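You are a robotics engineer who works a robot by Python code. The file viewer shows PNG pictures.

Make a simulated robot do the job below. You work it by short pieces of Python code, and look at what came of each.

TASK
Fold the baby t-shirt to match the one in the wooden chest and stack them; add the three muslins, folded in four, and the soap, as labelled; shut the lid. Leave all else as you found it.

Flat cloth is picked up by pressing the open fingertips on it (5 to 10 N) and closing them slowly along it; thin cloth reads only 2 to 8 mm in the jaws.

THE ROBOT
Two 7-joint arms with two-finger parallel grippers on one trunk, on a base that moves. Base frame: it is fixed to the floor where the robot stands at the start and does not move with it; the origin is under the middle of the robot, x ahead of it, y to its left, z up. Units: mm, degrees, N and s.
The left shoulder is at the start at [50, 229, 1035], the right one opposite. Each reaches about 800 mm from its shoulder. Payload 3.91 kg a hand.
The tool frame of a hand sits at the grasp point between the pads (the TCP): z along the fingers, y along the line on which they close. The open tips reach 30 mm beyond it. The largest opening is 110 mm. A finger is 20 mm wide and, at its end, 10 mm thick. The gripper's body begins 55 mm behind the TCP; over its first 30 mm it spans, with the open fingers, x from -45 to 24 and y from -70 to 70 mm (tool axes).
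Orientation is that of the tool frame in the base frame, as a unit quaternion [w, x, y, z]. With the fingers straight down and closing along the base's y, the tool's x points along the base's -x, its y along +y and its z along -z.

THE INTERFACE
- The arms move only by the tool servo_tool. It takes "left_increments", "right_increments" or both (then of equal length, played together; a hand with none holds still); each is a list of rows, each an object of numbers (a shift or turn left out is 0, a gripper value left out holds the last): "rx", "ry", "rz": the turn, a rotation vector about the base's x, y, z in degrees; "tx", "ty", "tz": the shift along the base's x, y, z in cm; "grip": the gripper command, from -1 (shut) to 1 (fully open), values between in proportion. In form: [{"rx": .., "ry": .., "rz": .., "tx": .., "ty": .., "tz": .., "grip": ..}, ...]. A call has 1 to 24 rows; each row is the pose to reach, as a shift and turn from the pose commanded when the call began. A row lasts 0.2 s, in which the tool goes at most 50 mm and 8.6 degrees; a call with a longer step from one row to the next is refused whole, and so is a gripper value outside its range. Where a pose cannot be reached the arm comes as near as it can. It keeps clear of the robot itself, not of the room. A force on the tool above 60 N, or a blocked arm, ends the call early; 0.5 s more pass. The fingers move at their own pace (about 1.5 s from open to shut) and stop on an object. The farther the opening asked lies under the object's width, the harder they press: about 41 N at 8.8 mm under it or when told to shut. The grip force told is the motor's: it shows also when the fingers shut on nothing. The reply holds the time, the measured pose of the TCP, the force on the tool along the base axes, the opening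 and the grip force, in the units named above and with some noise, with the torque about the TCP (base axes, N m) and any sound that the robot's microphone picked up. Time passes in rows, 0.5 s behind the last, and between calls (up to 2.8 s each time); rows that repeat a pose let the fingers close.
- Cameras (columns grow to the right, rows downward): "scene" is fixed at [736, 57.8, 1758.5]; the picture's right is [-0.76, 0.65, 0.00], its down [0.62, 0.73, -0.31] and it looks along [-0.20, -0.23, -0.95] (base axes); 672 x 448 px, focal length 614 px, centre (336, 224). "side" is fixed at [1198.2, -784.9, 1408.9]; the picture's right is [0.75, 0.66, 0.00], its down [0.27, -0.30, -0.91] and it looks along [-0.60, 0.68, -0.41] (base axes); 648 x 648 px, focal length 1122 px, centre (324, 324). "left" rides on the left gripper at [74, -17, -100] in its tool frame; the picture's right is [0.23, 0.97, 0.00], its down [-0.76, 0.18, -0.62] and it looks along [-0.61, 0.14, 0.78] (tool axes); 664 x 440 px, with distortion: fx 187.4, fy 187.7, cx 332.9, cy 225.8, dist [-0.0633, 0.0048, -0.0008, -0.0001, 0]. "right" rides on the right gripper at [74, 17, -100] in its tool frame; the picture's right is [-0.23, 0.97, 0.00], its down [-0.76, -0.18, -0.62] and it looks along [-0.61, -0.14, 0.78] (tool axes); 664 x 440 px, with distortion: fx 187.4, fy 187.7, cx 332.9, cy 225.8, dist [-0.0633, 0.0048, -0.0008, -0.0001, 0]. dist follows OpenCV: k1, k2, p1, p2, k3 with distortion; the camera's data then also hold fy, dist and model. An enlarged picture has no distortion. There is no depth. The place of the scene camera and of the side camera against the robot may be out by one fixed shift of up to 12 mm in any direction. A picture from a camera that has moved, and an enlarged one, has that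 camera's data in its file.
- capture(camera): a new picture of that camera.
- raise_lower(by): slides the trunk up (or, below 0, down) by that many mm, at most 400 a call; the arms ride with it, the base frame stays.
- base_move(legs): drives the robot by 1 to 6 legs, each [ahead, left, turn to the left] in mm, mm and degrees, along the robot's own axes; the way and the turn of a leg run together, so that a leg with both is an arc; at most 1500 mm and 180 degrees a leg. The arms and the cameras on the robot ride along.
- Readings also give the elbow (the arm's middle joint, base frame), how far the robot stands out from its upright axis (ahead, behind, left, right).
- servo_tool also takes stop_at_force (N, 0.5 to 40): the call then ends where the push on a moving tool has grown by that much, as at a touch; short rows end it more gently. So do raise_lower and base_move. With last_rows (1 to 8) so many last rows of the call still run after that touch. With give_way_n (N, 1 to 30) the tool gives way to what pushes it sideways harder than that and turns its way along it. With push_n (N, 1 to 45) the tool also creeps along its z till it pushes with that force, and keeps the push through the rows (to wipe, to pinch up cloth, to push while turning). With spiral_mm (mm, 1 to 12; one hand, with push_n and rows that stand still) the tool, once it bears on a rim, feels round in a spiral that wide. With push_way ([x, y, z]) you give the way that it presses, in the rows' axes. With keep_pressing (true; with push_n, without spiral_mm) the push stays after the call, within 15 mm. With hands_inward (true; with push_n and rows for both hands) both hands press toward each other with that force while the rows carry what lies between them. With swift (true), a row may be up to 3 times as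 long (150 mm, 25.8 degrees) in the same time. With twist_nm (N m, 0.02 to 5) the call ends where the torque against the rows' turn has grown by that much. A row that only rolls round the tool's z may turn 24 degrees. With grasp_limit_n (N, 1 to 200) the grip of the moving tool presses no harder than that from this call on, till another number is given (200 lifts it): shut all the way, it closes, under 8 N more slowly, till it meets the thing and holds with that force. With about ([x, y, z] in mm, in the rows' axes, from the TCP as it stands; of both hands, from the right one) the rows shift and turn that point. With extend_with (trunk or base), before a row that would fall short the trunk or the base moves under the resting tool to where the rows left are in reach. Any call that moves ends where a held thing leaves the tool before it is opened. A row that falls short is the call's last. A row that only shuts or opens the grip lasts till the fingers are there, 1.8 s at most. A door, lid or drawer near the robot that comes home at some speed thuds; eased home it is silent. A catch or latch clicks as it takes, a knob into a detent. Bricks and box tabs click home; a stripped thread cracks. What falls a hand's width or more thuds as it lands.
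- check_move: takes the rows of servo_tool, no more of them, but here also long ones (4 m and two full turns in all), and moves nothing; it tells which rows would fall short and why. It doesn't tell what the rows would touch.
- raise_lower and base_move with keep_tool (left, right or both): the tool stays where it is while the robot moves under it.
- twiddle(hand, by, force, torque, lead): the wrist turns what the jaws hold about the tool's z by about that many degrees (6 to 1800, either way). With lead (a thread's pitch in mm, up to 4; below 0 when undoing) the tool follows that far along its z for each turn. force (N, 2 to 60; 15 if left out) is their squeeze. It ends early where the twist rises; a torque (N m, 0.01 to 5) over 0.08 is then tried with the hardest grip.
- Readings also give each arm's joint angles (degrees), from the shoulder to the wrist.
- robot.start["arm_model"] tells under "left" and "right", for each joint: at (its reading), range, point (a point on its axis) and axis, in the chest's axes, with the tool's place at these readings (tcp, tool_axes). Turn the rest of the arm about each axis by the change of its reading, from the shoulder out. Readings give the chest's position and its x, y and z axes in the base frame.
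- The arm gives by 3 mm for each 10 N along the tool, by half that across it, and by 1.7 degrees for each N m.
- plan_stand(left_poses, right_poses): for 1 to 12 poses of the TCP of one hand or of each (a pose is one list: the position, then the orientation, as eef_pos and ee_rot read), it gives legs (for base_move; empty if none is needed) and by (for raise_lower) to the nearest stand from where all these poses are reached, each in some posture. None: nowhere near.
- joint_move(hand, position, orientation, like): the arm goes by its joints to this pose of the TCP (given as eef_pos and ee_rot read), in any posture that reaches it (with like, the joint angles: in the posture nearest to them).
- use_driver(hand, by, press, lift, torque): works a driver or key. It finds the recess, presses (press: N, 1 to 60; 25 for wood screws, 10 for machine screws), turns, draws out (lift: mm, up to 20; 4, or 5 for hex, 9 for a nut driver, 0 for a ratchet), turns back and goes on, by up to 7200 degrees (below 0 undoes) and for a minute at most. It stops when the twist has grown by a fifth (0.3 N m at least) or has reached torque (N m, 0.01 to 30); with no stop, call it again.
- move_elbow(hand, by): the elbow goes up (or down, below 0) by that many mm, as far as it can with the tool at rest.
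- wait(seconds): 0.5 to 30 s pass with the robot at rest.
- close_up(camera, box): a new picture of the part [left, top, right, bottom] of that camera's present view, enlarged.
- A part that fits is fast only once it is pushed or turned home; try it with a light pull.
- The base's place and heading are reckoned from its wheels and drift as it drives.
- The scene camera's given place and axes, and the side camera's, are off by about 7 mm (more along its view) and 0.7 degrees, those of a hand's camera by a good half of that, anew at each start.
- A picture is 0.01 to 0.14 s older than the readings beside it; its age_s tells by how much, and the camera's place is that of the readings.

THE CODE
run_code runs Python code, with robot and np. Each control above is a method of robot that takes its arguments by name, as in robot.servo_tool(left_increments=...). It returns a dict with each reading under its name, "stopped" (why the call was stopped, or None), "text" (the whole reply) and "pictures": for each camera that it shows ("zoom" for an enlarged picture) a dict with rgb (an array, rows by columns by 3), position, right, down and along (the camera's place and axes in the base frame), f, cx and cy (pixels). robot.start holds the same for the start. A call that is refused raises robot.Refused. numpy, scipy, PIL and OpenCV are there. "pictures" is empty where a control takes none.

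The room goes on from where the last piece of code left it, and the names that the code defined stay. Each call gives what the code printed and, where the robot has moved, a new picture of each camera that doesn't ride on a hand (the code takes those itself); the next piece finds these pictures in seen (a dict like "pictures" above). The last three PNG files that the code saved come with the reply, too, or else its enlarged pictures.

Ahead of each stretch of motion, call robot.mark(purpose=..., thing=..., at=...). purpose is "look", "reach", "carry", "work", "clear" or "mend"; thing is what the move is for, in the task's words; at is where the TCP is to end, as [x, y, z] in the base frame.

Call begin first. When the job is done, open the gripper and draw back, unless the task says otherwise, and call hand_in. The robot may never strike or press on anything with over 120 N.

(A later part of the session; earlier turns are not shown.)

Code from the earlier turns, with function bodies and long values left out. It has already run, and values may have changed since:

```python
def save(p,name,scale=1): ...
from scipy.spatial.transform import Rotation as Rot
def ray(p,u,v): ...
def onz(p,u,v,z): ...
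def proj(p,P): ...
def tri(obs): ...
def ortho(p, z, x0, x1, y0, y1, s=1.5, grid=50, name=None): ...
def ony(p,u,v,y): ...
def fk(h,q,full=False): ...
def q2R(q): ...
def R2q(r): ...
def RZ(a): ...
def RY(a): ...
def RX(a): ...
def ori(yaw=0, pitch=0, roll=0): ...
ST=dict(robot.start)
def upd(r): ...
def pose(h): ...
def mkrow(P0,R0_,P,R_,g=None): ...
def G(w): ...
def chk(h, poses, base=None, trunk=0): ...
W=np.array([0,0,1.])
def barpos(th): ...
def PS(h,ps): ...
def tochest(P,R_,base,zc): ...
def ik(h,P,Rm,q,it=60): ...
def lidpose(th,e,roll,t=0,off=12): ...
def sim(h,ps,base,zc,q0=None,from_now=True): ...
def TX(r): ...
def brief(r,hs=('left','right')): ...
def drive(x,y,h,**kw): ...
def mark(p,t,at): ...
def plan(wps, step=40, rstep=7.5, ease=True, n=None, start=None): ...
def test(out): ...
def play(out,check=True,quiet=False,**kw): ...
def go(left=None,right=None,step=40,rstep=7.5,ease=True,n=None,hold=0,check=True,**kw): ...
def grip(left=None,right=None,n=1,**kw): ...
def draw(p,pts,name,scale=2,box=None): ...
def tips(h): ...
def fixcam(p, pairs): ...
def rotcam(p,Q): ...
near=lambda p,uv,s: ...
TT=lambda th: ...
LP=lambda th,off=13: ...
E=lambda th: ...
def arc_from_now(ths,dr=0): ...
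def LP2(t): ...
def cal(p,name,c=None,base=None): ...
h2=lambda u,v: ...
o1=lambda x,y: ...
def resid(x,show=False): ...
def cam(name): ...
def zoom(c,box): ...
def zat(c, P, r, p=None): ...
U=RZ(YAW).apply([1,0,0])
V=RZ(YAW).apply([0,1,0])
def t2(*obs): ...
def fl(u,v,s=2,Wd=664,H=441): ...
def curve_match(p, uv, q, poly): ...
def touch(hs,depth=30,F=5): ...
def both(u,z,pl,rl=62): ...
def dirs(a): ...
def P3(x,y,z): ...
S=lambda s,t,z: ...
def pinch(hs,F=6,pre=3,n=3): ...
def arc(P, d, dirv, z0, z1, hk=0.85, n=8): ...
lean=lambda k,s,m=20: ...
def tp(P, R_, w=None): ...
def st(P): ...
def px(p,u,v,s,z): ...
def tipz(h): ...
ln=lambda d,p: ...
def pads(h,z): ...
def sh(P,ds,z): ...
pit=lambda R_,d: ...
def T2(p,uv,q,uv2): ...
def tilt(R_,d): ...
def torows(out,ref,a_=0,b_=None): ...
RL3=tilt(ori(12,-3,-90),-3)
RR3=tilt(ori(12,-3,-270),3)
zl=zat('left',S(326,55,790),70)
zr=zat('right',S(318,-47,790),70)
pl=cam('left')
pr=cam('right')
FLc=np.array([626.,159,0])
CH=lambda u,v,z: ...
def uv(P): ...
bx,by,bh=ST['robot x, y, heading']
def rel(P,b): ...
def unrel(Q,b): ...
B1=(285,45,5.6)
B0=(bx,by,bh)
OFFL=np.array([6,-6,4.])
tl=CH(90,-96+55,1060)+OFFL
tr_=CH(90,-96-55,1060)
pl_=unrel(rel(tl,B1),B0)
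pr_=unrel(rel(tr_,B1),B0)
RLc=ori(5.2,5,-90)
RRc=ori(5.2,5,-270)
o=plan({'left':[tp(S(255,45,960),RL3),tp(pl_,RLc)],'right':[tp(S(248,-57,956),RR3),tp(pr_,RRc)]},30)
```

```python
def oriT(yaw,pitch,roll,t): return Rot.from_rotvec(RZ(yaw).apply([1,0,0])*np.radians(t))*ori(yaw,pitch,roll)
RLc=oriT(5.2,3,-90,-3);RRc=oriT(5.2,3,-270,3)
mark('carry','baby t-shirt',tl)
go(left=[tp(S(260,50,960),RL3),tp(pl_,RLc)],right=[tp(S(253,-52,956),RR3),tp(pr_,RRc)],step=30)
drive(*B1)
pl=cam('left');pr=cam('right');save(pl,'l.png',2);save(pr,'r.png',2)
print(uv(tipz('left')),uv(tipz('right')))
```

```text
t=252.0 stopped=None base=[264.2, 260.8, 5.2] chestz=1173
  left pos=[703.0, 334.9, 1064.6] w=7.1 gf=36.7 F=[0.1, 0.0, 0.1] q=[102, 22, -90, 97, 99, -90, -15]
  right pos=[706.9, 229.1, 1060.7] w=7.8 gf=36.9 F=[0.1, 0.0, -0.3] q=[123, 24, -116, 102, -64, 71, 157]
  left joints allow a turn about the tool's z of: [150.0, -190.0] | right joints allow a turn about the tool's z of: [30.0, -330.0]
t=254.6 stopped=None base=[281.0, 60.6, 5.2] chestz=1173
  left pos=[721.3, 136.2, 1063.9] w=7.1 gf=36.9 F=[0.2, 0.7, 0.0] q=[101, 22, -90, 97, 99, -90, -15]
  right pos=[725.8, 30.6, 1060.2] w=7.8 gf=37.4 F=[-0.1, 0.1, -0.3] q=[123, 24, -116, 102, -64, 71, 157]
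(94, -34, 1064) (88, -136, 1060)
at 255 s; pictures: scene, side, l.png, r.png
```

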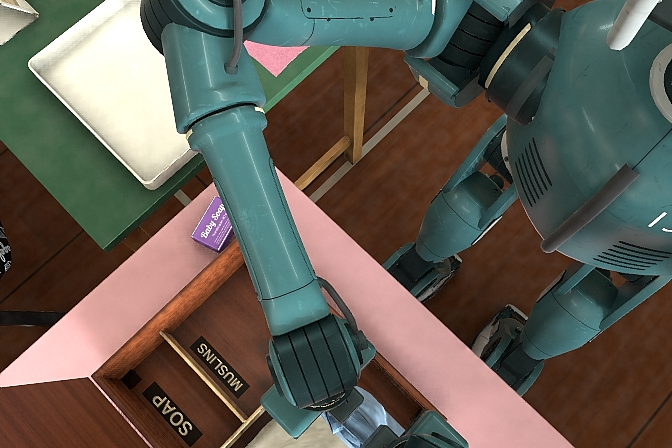

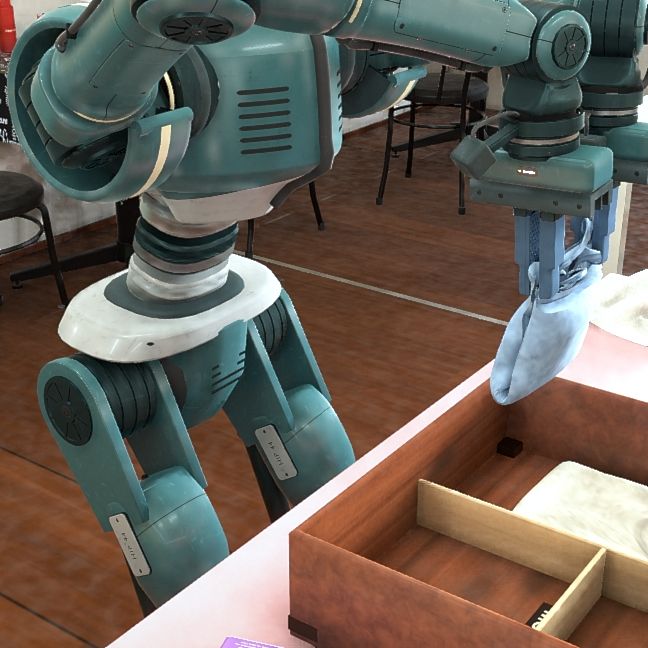

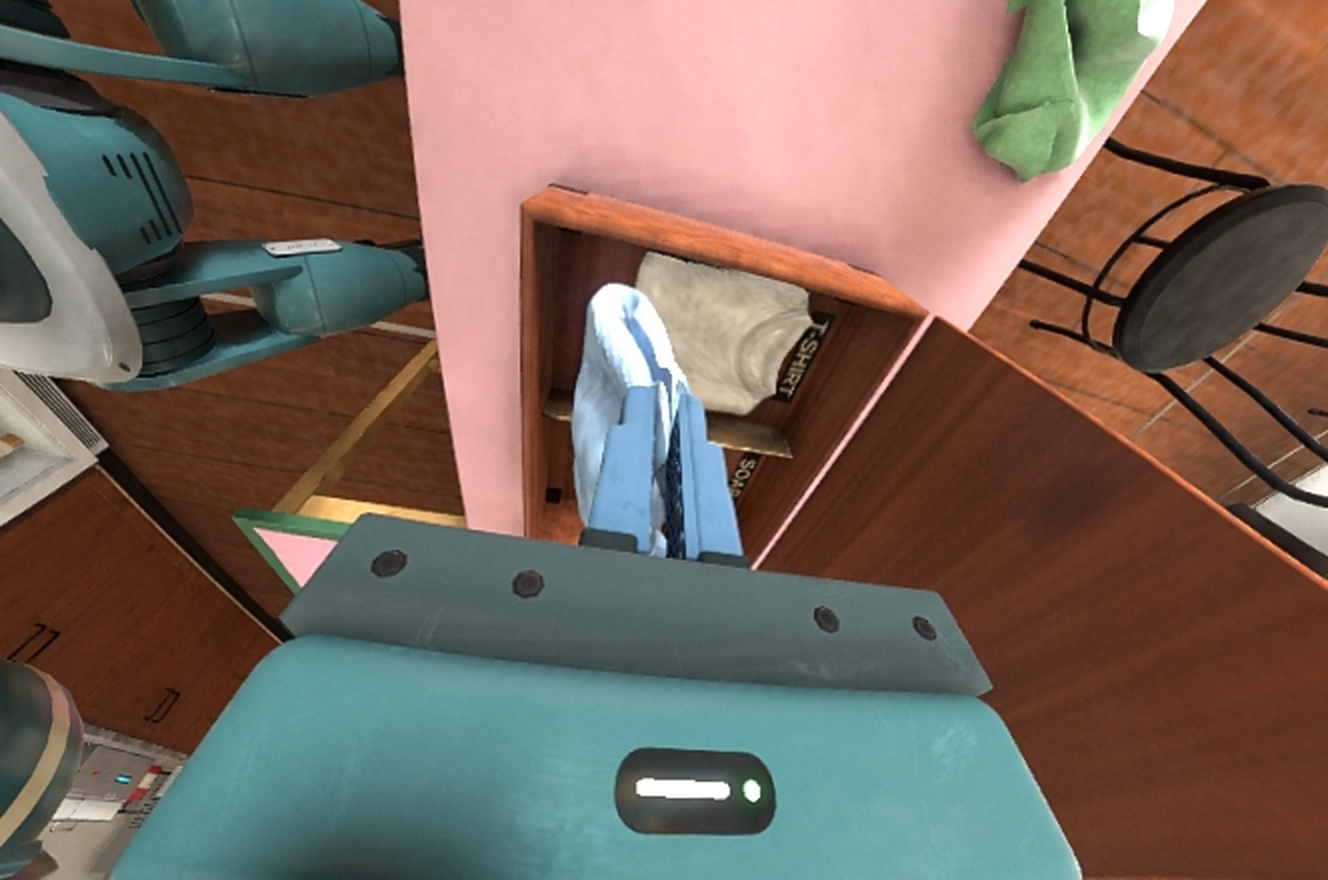

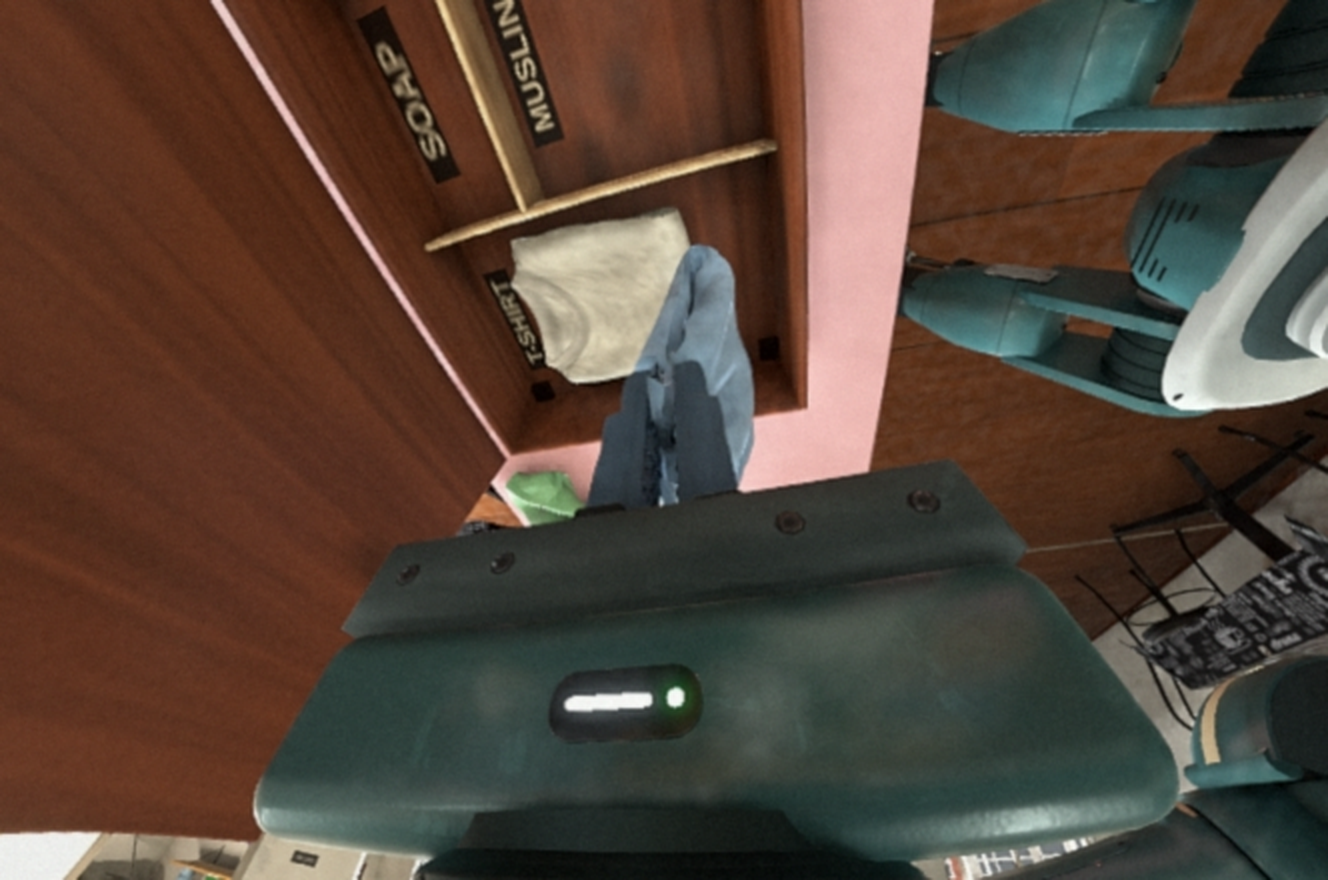

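```python
ps=cam('side');pc=cam('scene')
print('fold R', uv(tri([(pr,*h2(703,250)),(ps,502,400)])[0] if isinstance(tri([(pr,*h2(703,250)),(ps,502,400)]),tuple) else tri([(pr,*h2(703,250)),(ps,502,400)])))
print('R cam: model foldR',uv(px(pr,677,209,2,794)),'shR',uv(px(pr,511,240,2,794)),'neckR',uv(px(pr,510,283,2,798)),'neckL',uv(px(pr,548,368,2,798)),'shL',uv(px(pr,578,383,2,796)))
print('R cam: rim FL',uv(px(pr,807,408,2,881)),'rim BL',uv(px(pr,512,455,2,881)),'div front',uv(px(pr,775,146,2,833)),'div back',uv(px(pr,426,247,2,833)))
print('L cam: model foldL',uv(px(pl,647,252,2,798)),'shL',uv(px(pl,808,292,2,798)),'neckL',uv(px(pl,815,325,2,802)),'neckR',uv(px(pl,776,396,2,802)),'shR',uv(px(pl,745,414,2,800)))
print('L cam: rim FL',uv(px(pl,522,206,2,885)),'rim BL',uv(px(pl,927,315,2,885)),'div front',uv(px(pl,544,408,2,837)))
for z in (915,925,935): print(uv(px(pl,615,286,2,z)),uv(px(pr,703,246,2,z-4)))
save(zat('side',CH(70,-120,980),110),'sd.png')
```

```text
fold R (70, -156, 926)
R cam: model foldR (84, -161, 794) shR (234, -173, 794) neckR (251, -139, 798) neckL (255, -46, 798) shL (230, -20, 796)
R cam: rim FL (-1, 1, 881) rim BL (293, 1, 881) div front (8, -190, 833) div back (289, -191, 833)
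L cam: model foldL (88, -30, 798) shL (242, -30, 798) neckL (262, -57, 802) neckR (258, -143, 802) shR (233, -175, 800)
L cam: rim FL (4, 0, 885) rim BL (300, -4, 885) div front (12, -185, 837)
(67, -27, 915) (67, -156, 911)
(67, -24, 925) (67, -158, 921)
(67, -21, 935) (67, -160, 931)
at 255 s; pictures: sd.png
```

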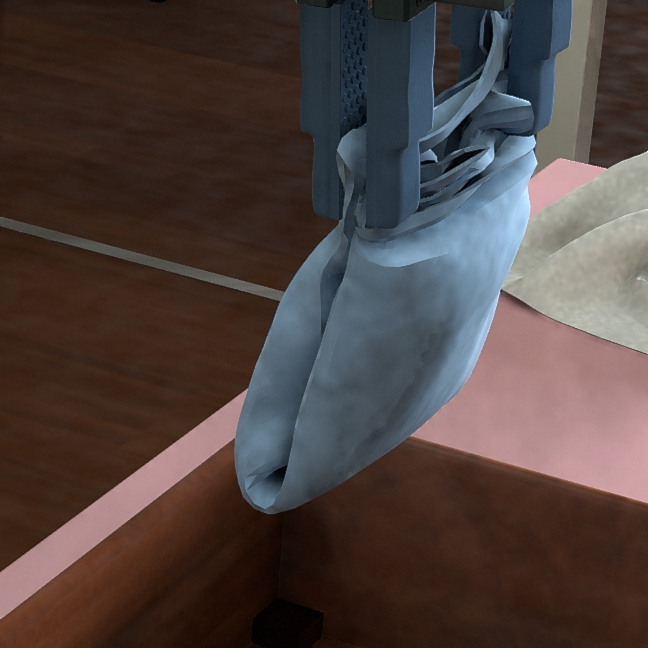

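```python
RLc=oriT(5.6,3,-90,-3);RRc=oriT(5.6,3,-270,3)
path=[(105,965),(110,910),(134,898),(157,883),(175,863),(188,839),(194,817)]
L=[tp(CH(u+6,-40,z+34),RLc) for u,z in path];Rr=[tp(CH(u,-143,z+30),RRc) for u,z in path]
mark('carry','baby t-shirt',Rr[-1][0])
go(left=L,right=Rr,step=22)
pl=cam('left');pr=cam('right');save(pl,'l.png',2);save(pr,'r.png',2)
save(zat('side',CH(150,-96,810),130),'sd.png')
```

```text
t=257.7 stopped=None base=[281.0, 60.3, 5.2] chestz=1174
  left pos=[827.3, 138.7, 853.0] w=7.1 gf=36.7 F=[-0.4, 0.8, 4.4] q=[80, 10, -100, 63, 86, -71, -35]
  right pos=[831.4, 33.5, 848.5] w=7.8 gf=36.8 F=[0.2, 0.6, 4.0] q=[93, 13, -123, 70, -75, 56, 141]
  left joints allow a turn about the tool's z of: [130.0, -210.0] | right joints allow a turn about the tool's z of: [30.0, -310.0]
at 258 s; pictures: scene, side, l.png, r.png, sd.png
```

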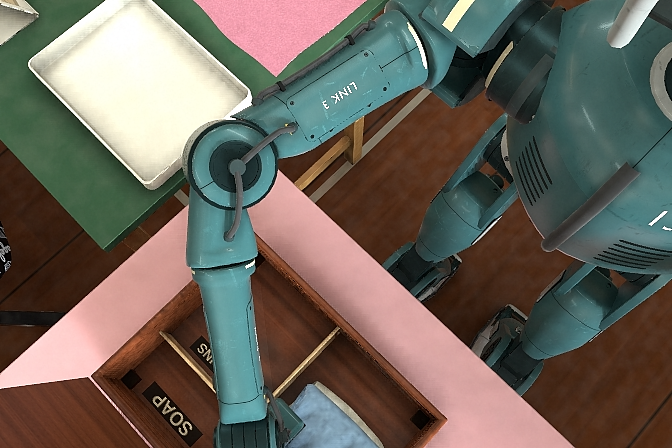

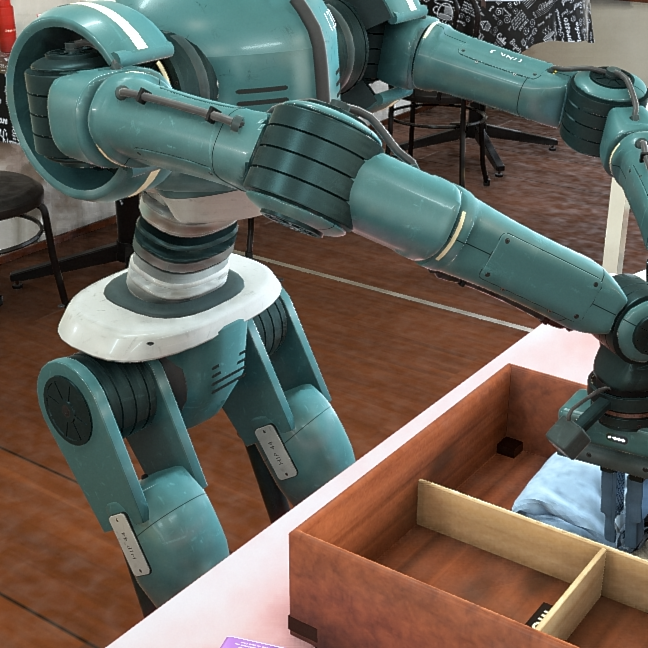

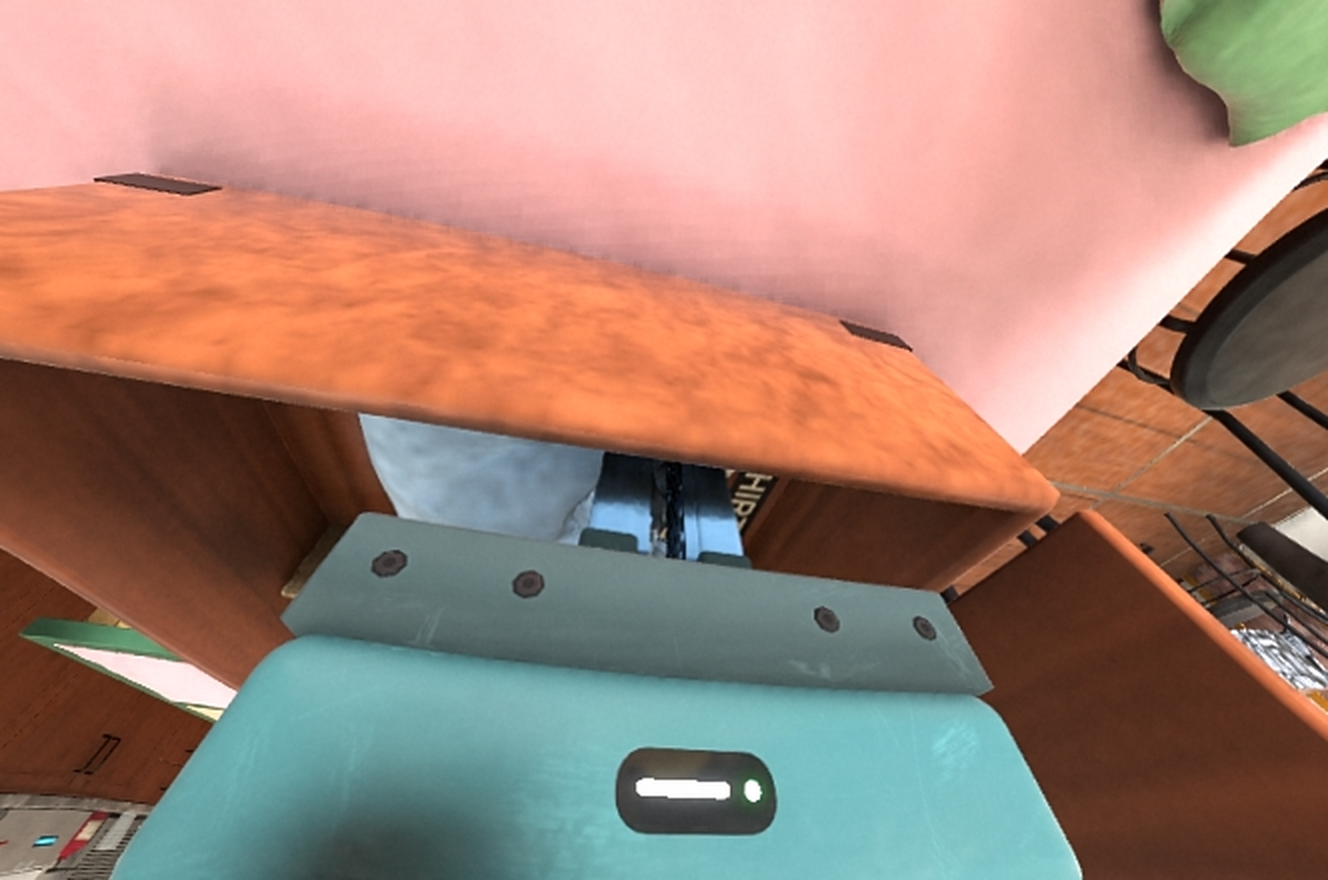

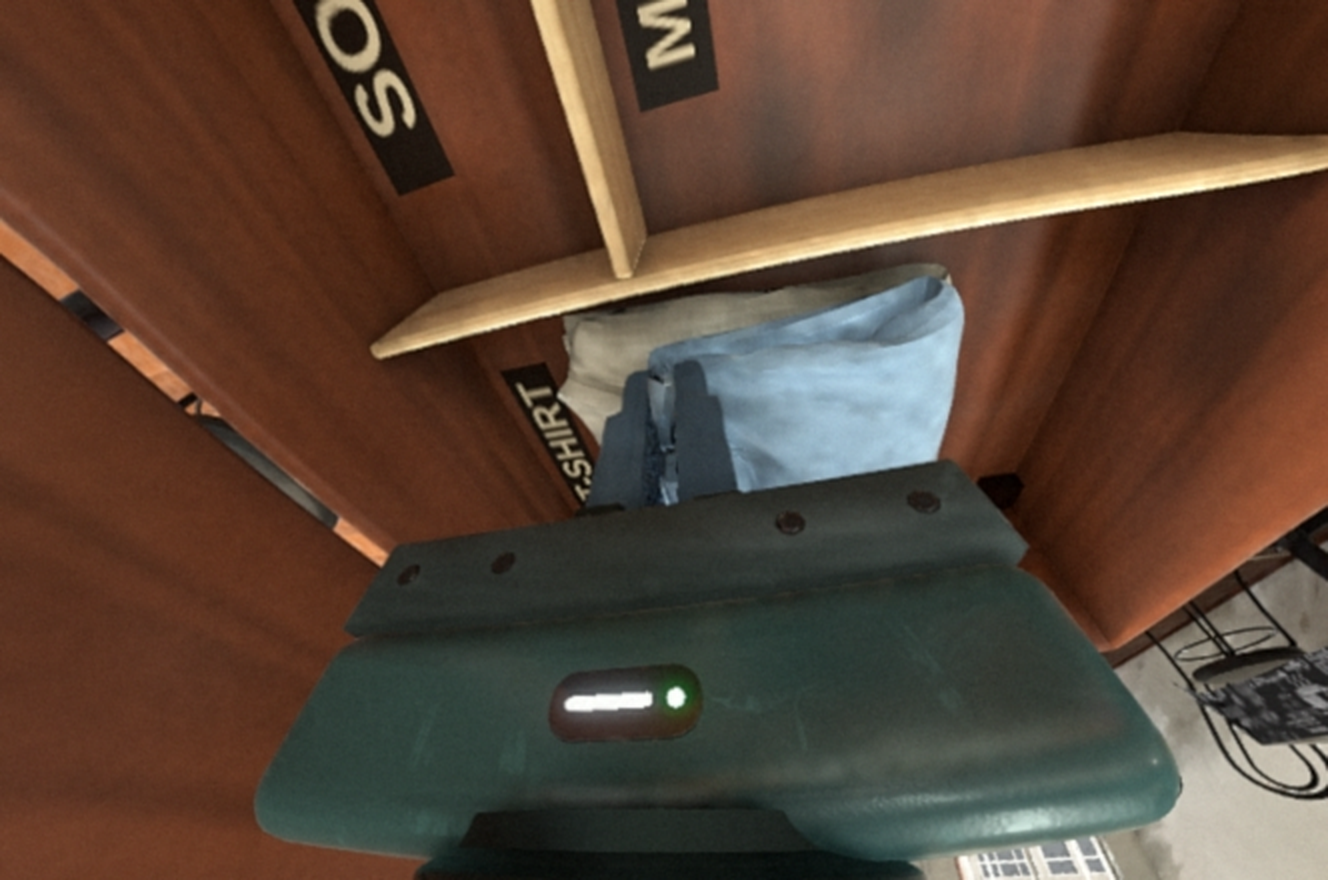

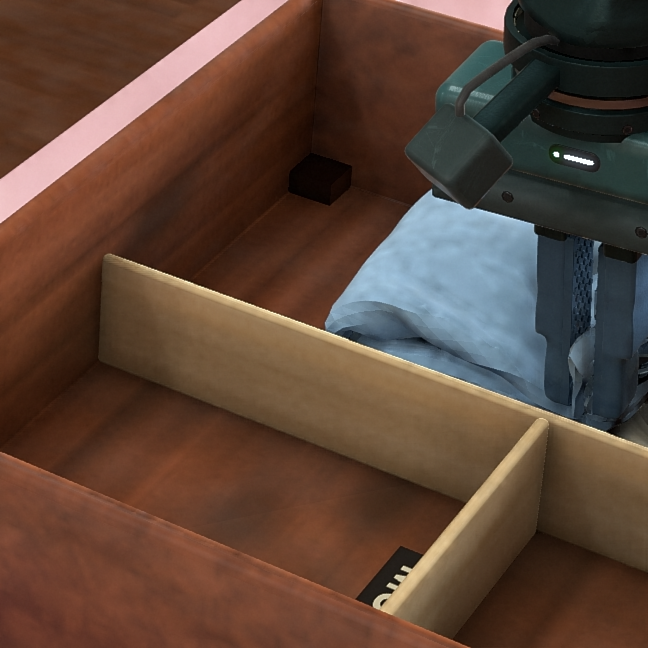

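```python
mark('clear','baby t-shirt',CH(212,-143,853))
RLd=oriT(5.6,6,-90,-3);RRd=oriT(5.6,6,-270,3)
L=[tp(CH(u+6,-40,z+34),RLd,w) for u,z,w in [(200,821,20),(206,822,32),(212,823,44)]]
Rr=[tp(CH(u,-143,z+30),RRd,w) for u,z,w in [(200,821,20),(206,822,32),(212,823,44)]]
go(left=L,right=Rr,step=5,hold=1)
pr=cam('right');save(pr,'r.png',2)
save(zat('side',CH(190,-96,820),90),'sd.png')
save(zat('right',CH(205,-130,815),60),'zr.png',1.5)
```

```text
t=259.1 stopped=None base=[281.0, 60.2, 5.2] chestz=1174
  left pos=[843.8, 142.5, 855.1] w=44.1 gf=0.3 F=[-1.0, 0.3, 1.3] q=[80, 9, -100, 60, 84, -70, -37]
  right pos=[847.4, 35.2, 850.8] w=43.9 gf=0.1 F=[-0.4, -0.5, 0.7] q=[93, 12, -124, 67, -76, 56, 142]
  left joints allow a turn about the tool's z of: [130.0, -210.0] | right joints allow a turn about the tool's z of: [30.0, -310.0]
at 259 s; pictures: scene, side, r.png, sd.png, zr.png
```

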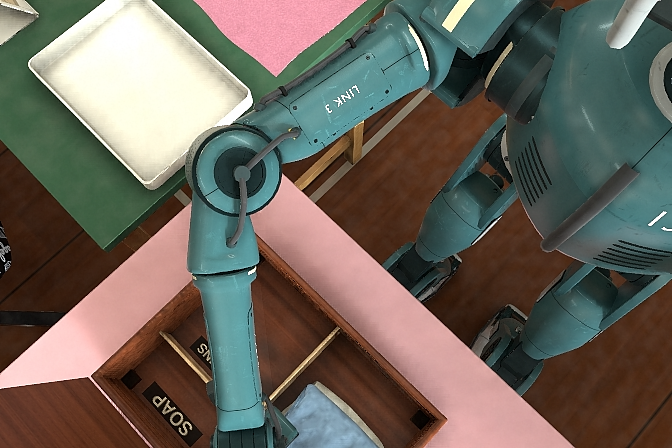

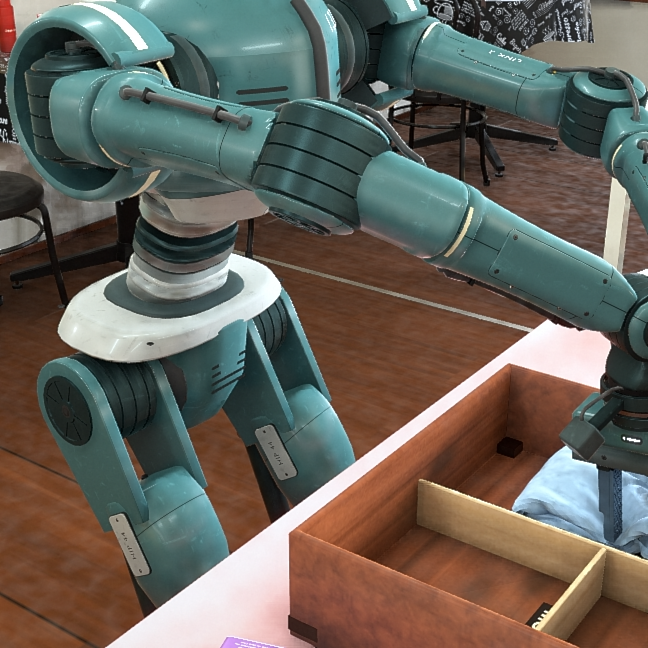

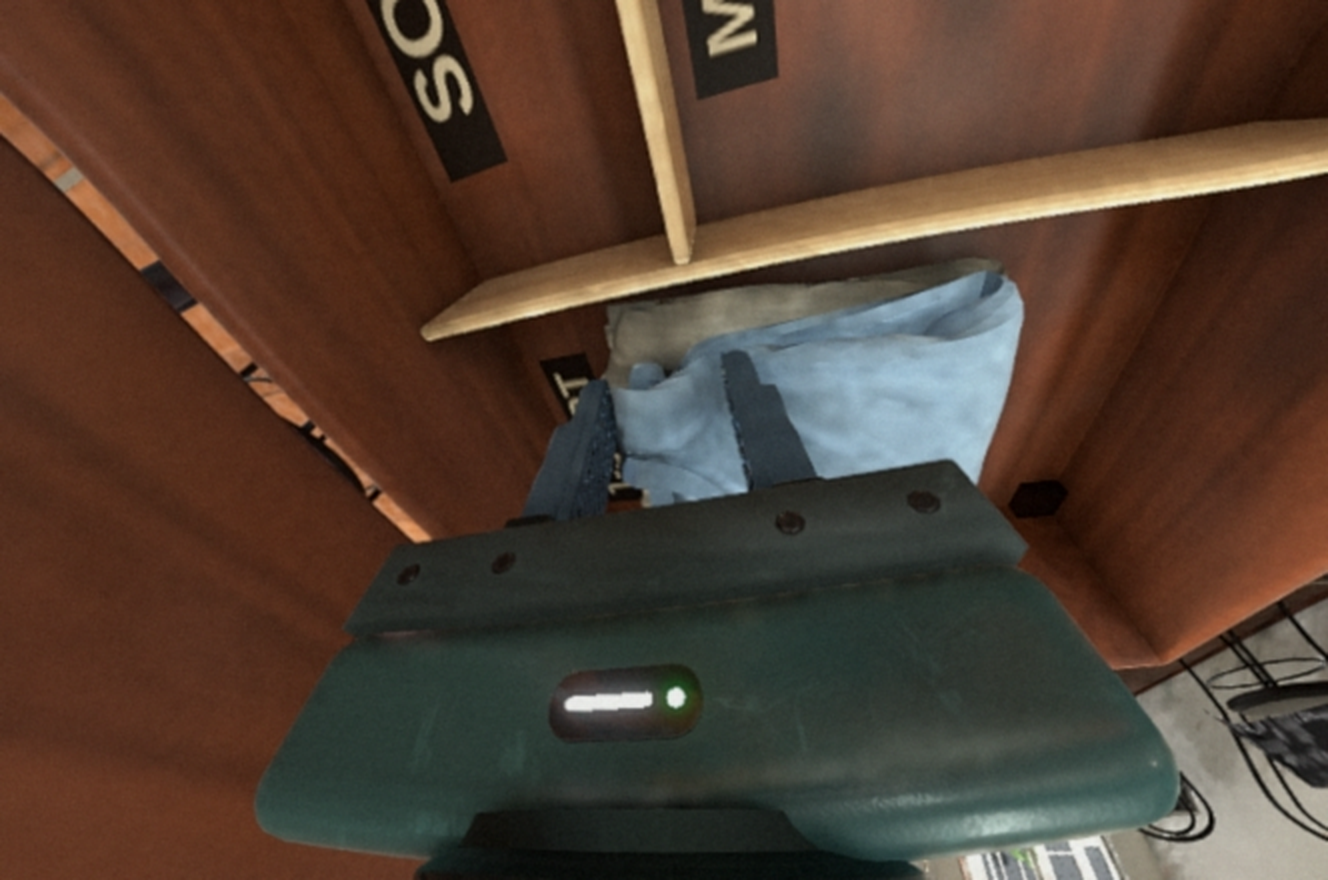

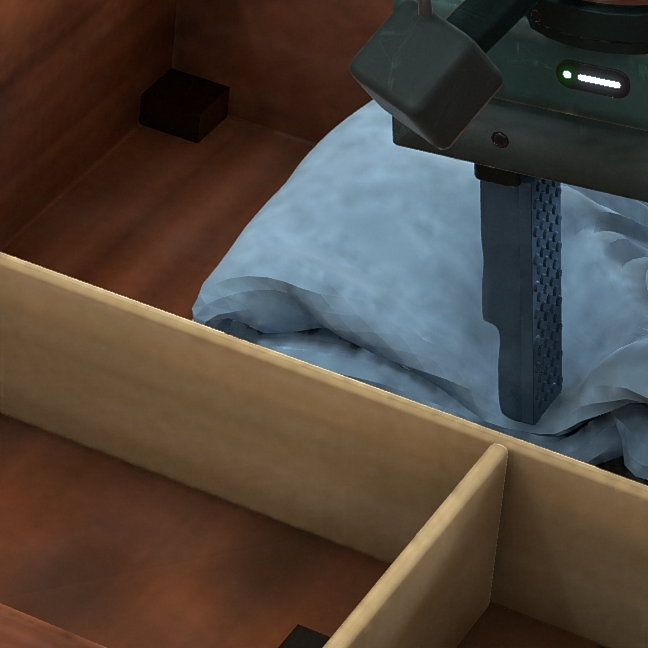

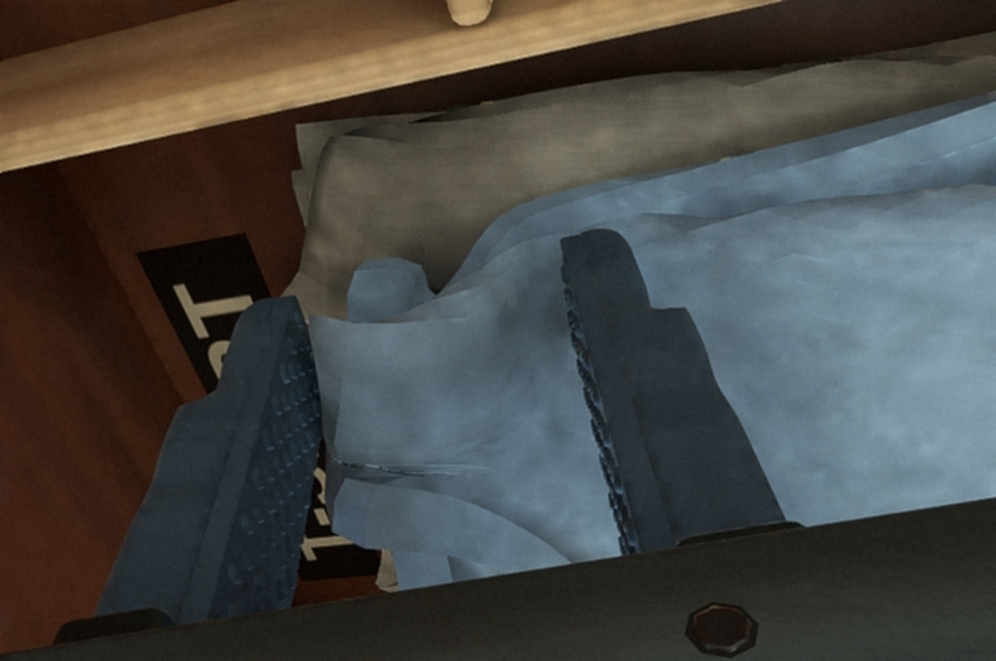

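```python
mark('clear','baby t-shirt',CH(170,-160,970))
L=[tp(CH(u+6,v,z+34),RLd,w) for u,v,z,w in [(216,-40,834,62),(212,-42,880,62),(175,-48,940,62)]]
Rr=[tp(CH(u,v,z+30),RRd,w) for u,v,z,w in [(216,-143,834,62),(212,-146,880,62),(175,-160,940,62)]]
go(left=L,right=Rr,step=22)
pl=cam('left');pr=cam('right')
save(zat('side',CH(170,-96,810),110),'sd.png')
zr=zat('right',CH(170,-96,810),105);save(zr,'zr.png',1.7)
zl=zat('left',CH(170,-96,810),105);save(zl,'zl.png',1.7)
```

```text
t=261.0 stopped=None base=[281.0, 60.2, 5.2] chestz=1173
  left pos=[807.4, 130.2, 973.7] w=62.2 gf=0.1 F=[-0.5, 0.5, -0.3] q=[92, 15, -95, 78, 89, -80, -26]
  right pos=[813.2, 14.6, 970.1] w=61.7 gf=0.0 F=[-0.1, -0.3, 0.0] q=[110, 21, -122, 86, -72, 62, 147]
  left joints allow a turn about the tool's z of: [140.0, -200.0] | right joints allow a turn about the tool's z of: [30.0, -320.0]
at 261 s; pictures: scene, side, sd.png, zr.png, zl.png
```

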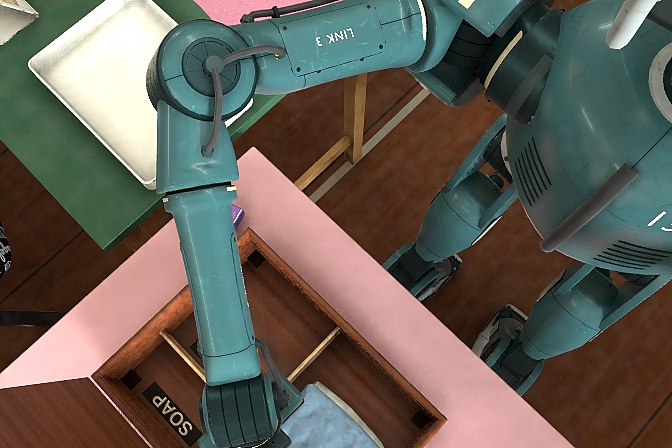

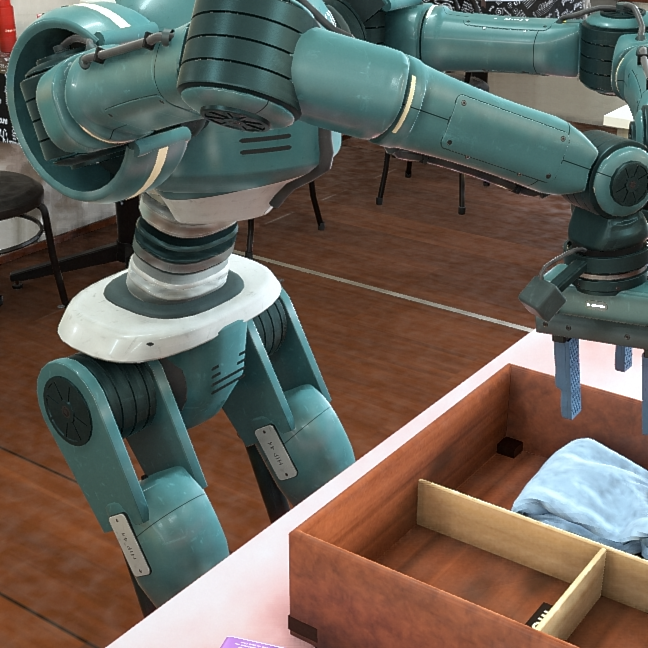

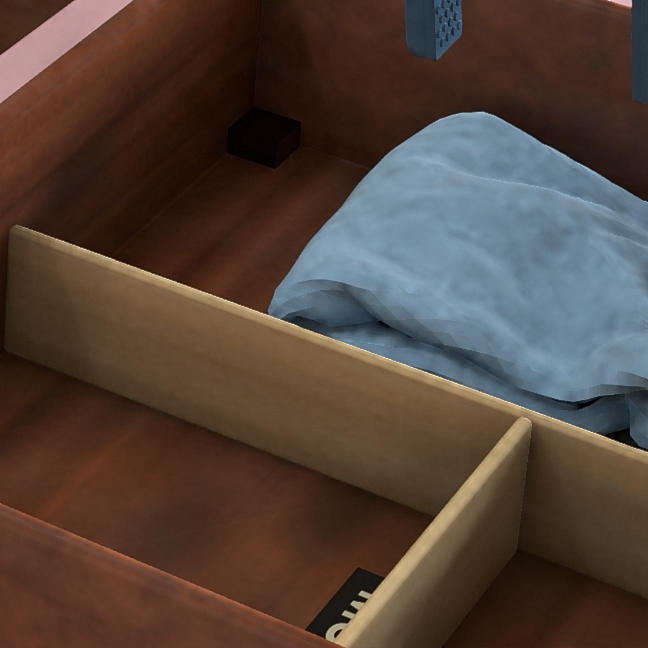

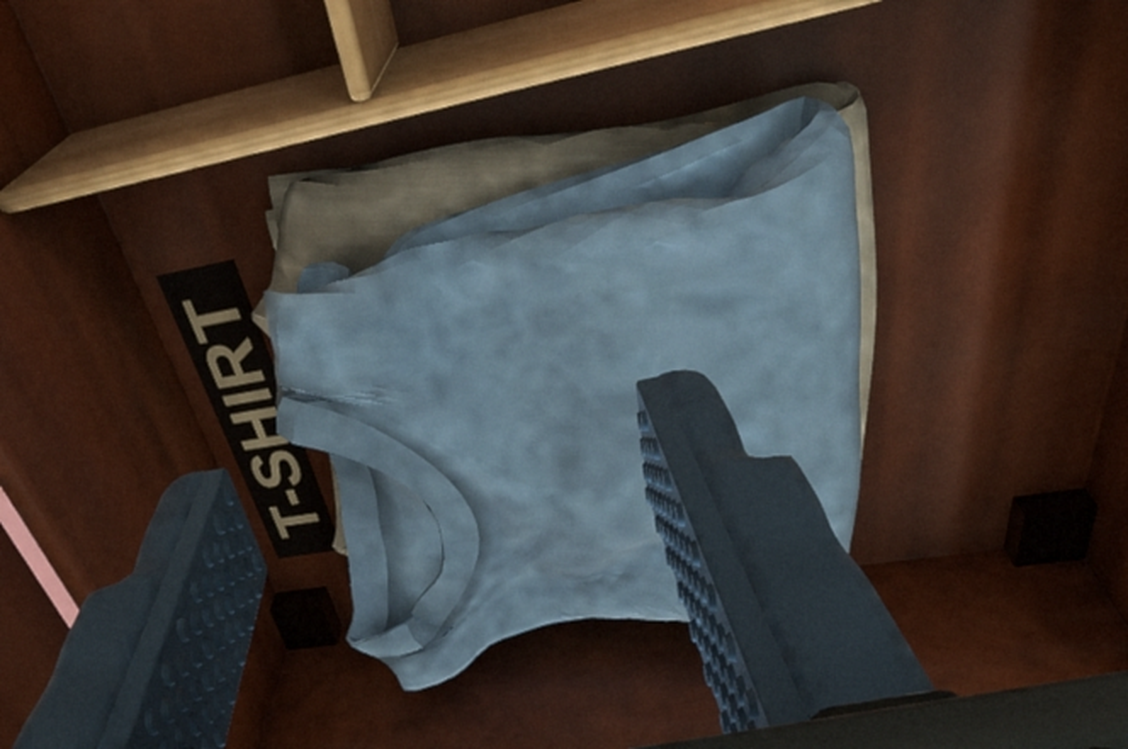

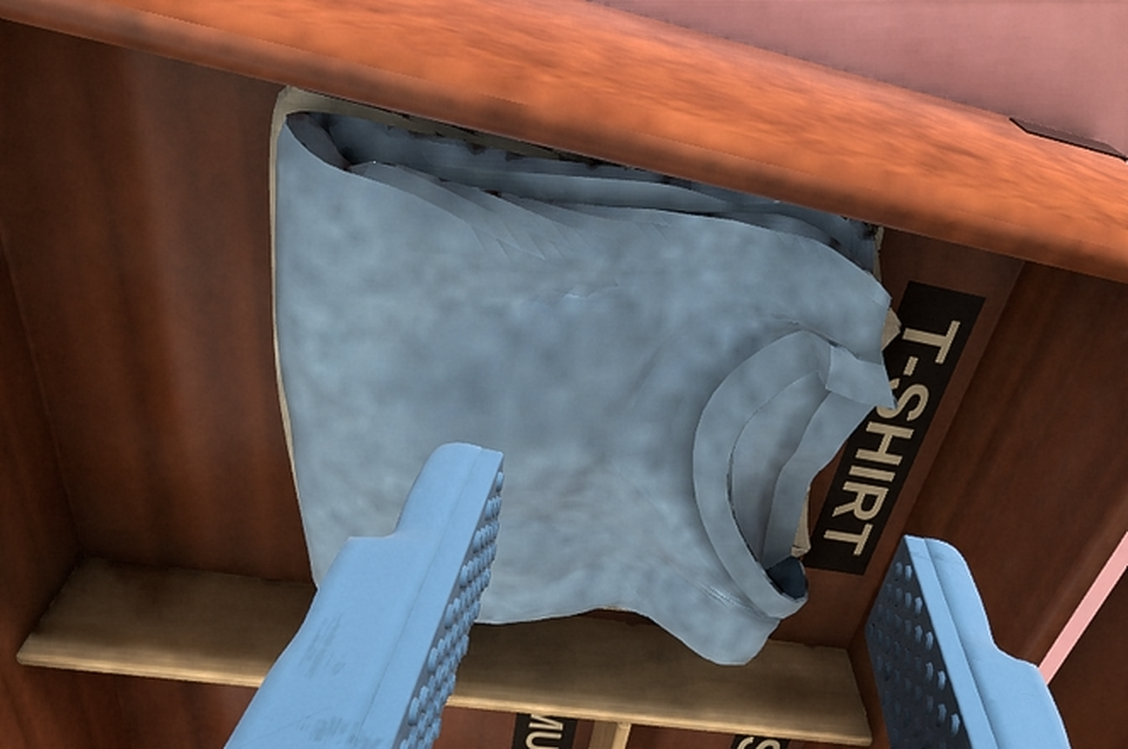

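```python
def zz(u,v,s=1.7): return ((u+.5)/s-.5,(v+.5)/s-.5)
zl2=dict(zl);zl2['position']=zl['position']-OFFL
for nm,a_,b_ in [('shR',(268,292),(752,662)),('neckR',(278,432),(806,600)),('neckL',(347,640),(893,405)),('shL',(403,688),(890,300)),('neckbottom',(479,530),(694,455))]:
    r_=tri([(zr,*zz(*a_)),(zl2,*zz(*b_))]);print(nm,uv(r_[0] if isinstance(r_,tuple) else r_))
print('foldR',uv(onz(zr,*zz(845,115),815)),'foldL',uv(onz(zl2,*zz(282,125),815)))
print('model foldR',uv(onz(zr,*zz(860,90),797)),'foldL',uv(onz(zl2,*zz(280,92),797)), 'model shR',uv(onz(zr,*zz(270,177),790)))
```

```text
shR (230, -155, 836)
neckR (238, -121, 843)
neckL (238, -51, 850)
shL (227, -26, 849)
neckbottom (192, -78, 841)
foldR (91, -161, 815) foldL (86, -26, 815)
model foldR (84, -160, 797) foldL (82, -24, 797) model shR (235, -169, 790)
at 261 s; pictures: none, as the robot has not moved
```

```python
B0=tuple(ST['robot x, y, heading']);B2=(250,490,5.6)
PL=np.array([600,660,1020.]);PR=np.array([610,440,1020.])
ql=unrel(rel(PL,B2),B0);qr=unrel(rel(PR,B2),B0);print(ql,qr)
o=plan({'left':[(ql,ori(5.2,5,0),40)],'right':[(qr,ori(5.2,5,-360),40)]},40)
print(test(o));print(ST['left_joint angles'],ST['right_joint angles'])
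print([(j['range']) for j in robot.start['arm_model']['left']['joints']] if 'joints' in robot.start['arm_model']['left'] else robot.start['arm_model']['left'])
```

```text
[ 632.178285    227.75241612 1020.        ] [ 640.64216404    7.68796476 1020.        ]
right hand would fall short: row 5, 6, 7, 8, 9, 10, 11, 12, 13, 14 (row 5: joint 3, 7 at its end (1 is at the shoulder); short by 4.0 mm and 2.0 degrees; another posture of the arm reaches the last pose; with extend_with the robot looks for a place from which the rows are in reach)
[92.1, 14.9, -95.2, 77.8, 88.8, -80.3, -26.2] [109.9, 21.2, -122.0, 86.2, -72.0, 62.3, 147.0]
{'at': [128.55, 34.67, -117.76, 69.68, 120.03, -97.12, 28.92], 'range': [[-66.0, 170.0], [-23.0, 147.0], [-147.0, 147.0], [2.0, 144.0], [-164.0, 164.0], [-115.0, 115.0], [-172.0, 172.0]], 'point': [[50.0, 164.6, 0.0], [50.0, 229.0, 0.0], [109.8, 281.9, 47.7], [263.1, 390.8, 157.9], [353.4, 360.0, 180.3], [529.8, 261.0, 207.0], [530.2, 261.0, 152.0]], 'axis': [[0.0, -1.0, 0.0], [-0.6231, 0.0, 0.7821], [-0.6432, -0.5689, -0.5125], [0.3441, 0.3831, -0.8572], [-0.8648, 0.4849, -0.1305], [-0.4888, -0.8724, -0.0023], [-0.0068, 0.0012, 1.0]], 'slides': [False, False, False, False, False, False, False], 'tcp': [531.1, 260.8, 17.0], 'tool_axes': [[-1.0, 0.006, -0.0068], [0.006, 1.0, -0.0011], [0.0068, -0.0012, -1.0]]}
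at 261 s; pictures: scene, side
```

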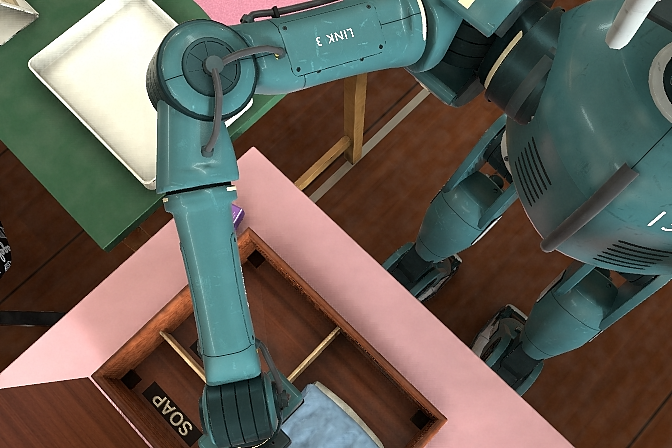

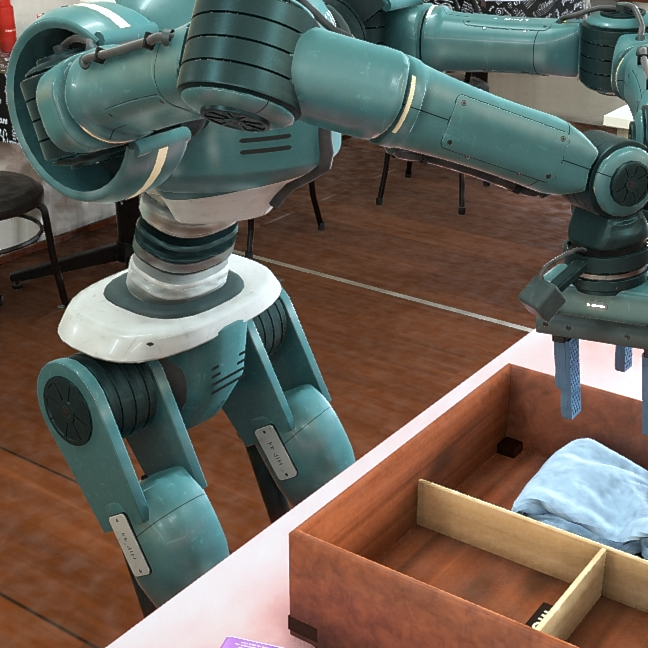

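```python
B2=(250,470,5.6)
PL=np.array([610,640,1020.]);PR=np.array([690,430,1020.])
ql=unrel(rel(PL,B2),B0);qr=unrel(rel(PR,B2),B0)
mark('reach','white muslin',PL)
go(left=[(ql,ori(5.2,3,-20),40)],right=[(qr,ori(5.2,5,-250),40)],step=40)
drive(*B2)
pl=cam('left');pr=cam('right');save(pl,'l.png',2);save(pr,'r.png',2)
ortho(pl,790,450,1050,250,800,1.6,name='o.png');
```

```text
t=263.8 stopped=None base=[281.0, 60.2, 5.2] chestz=1172
  left pos=[641.9, 227.7, 1020.0] w=40.1 gf=0.1 F=[-0.1, 0.6, 0.3] q=[100, 43, -94, 122, 95, -88, 59]
  right pos=[721.0, 17.4, 1020.3] w=39.9 gf=0.1 F=[0.0, -0.3, -0.1] q=[120, 25, -118, 107, -72, 68, 143]
  left joints allow a turn about the tool's z of: [230.0, -110.0] | right joints allow a turn about the tool's z of: [50.0, -310.0]
t=267.9 stopped=None base=[249.5, 452.1, 5.2] chestz=1172
  left pos=[614.1, 621.8, 1019.9] w=40.1 gf=0.0 F=[0.0, 0.6, 0.4] q=[100, 43, -94, 122, 95, -88, 59]
  right pos=[693.2, 411.5, 1020.1] w=39.9 gf=0.1 F=[0.0, -0.4, -0.2] q=[120, 25, -118, 107, -72, 68, 143]
at 268 s; pictures: scene, side, l.png, r.png, o.png
```

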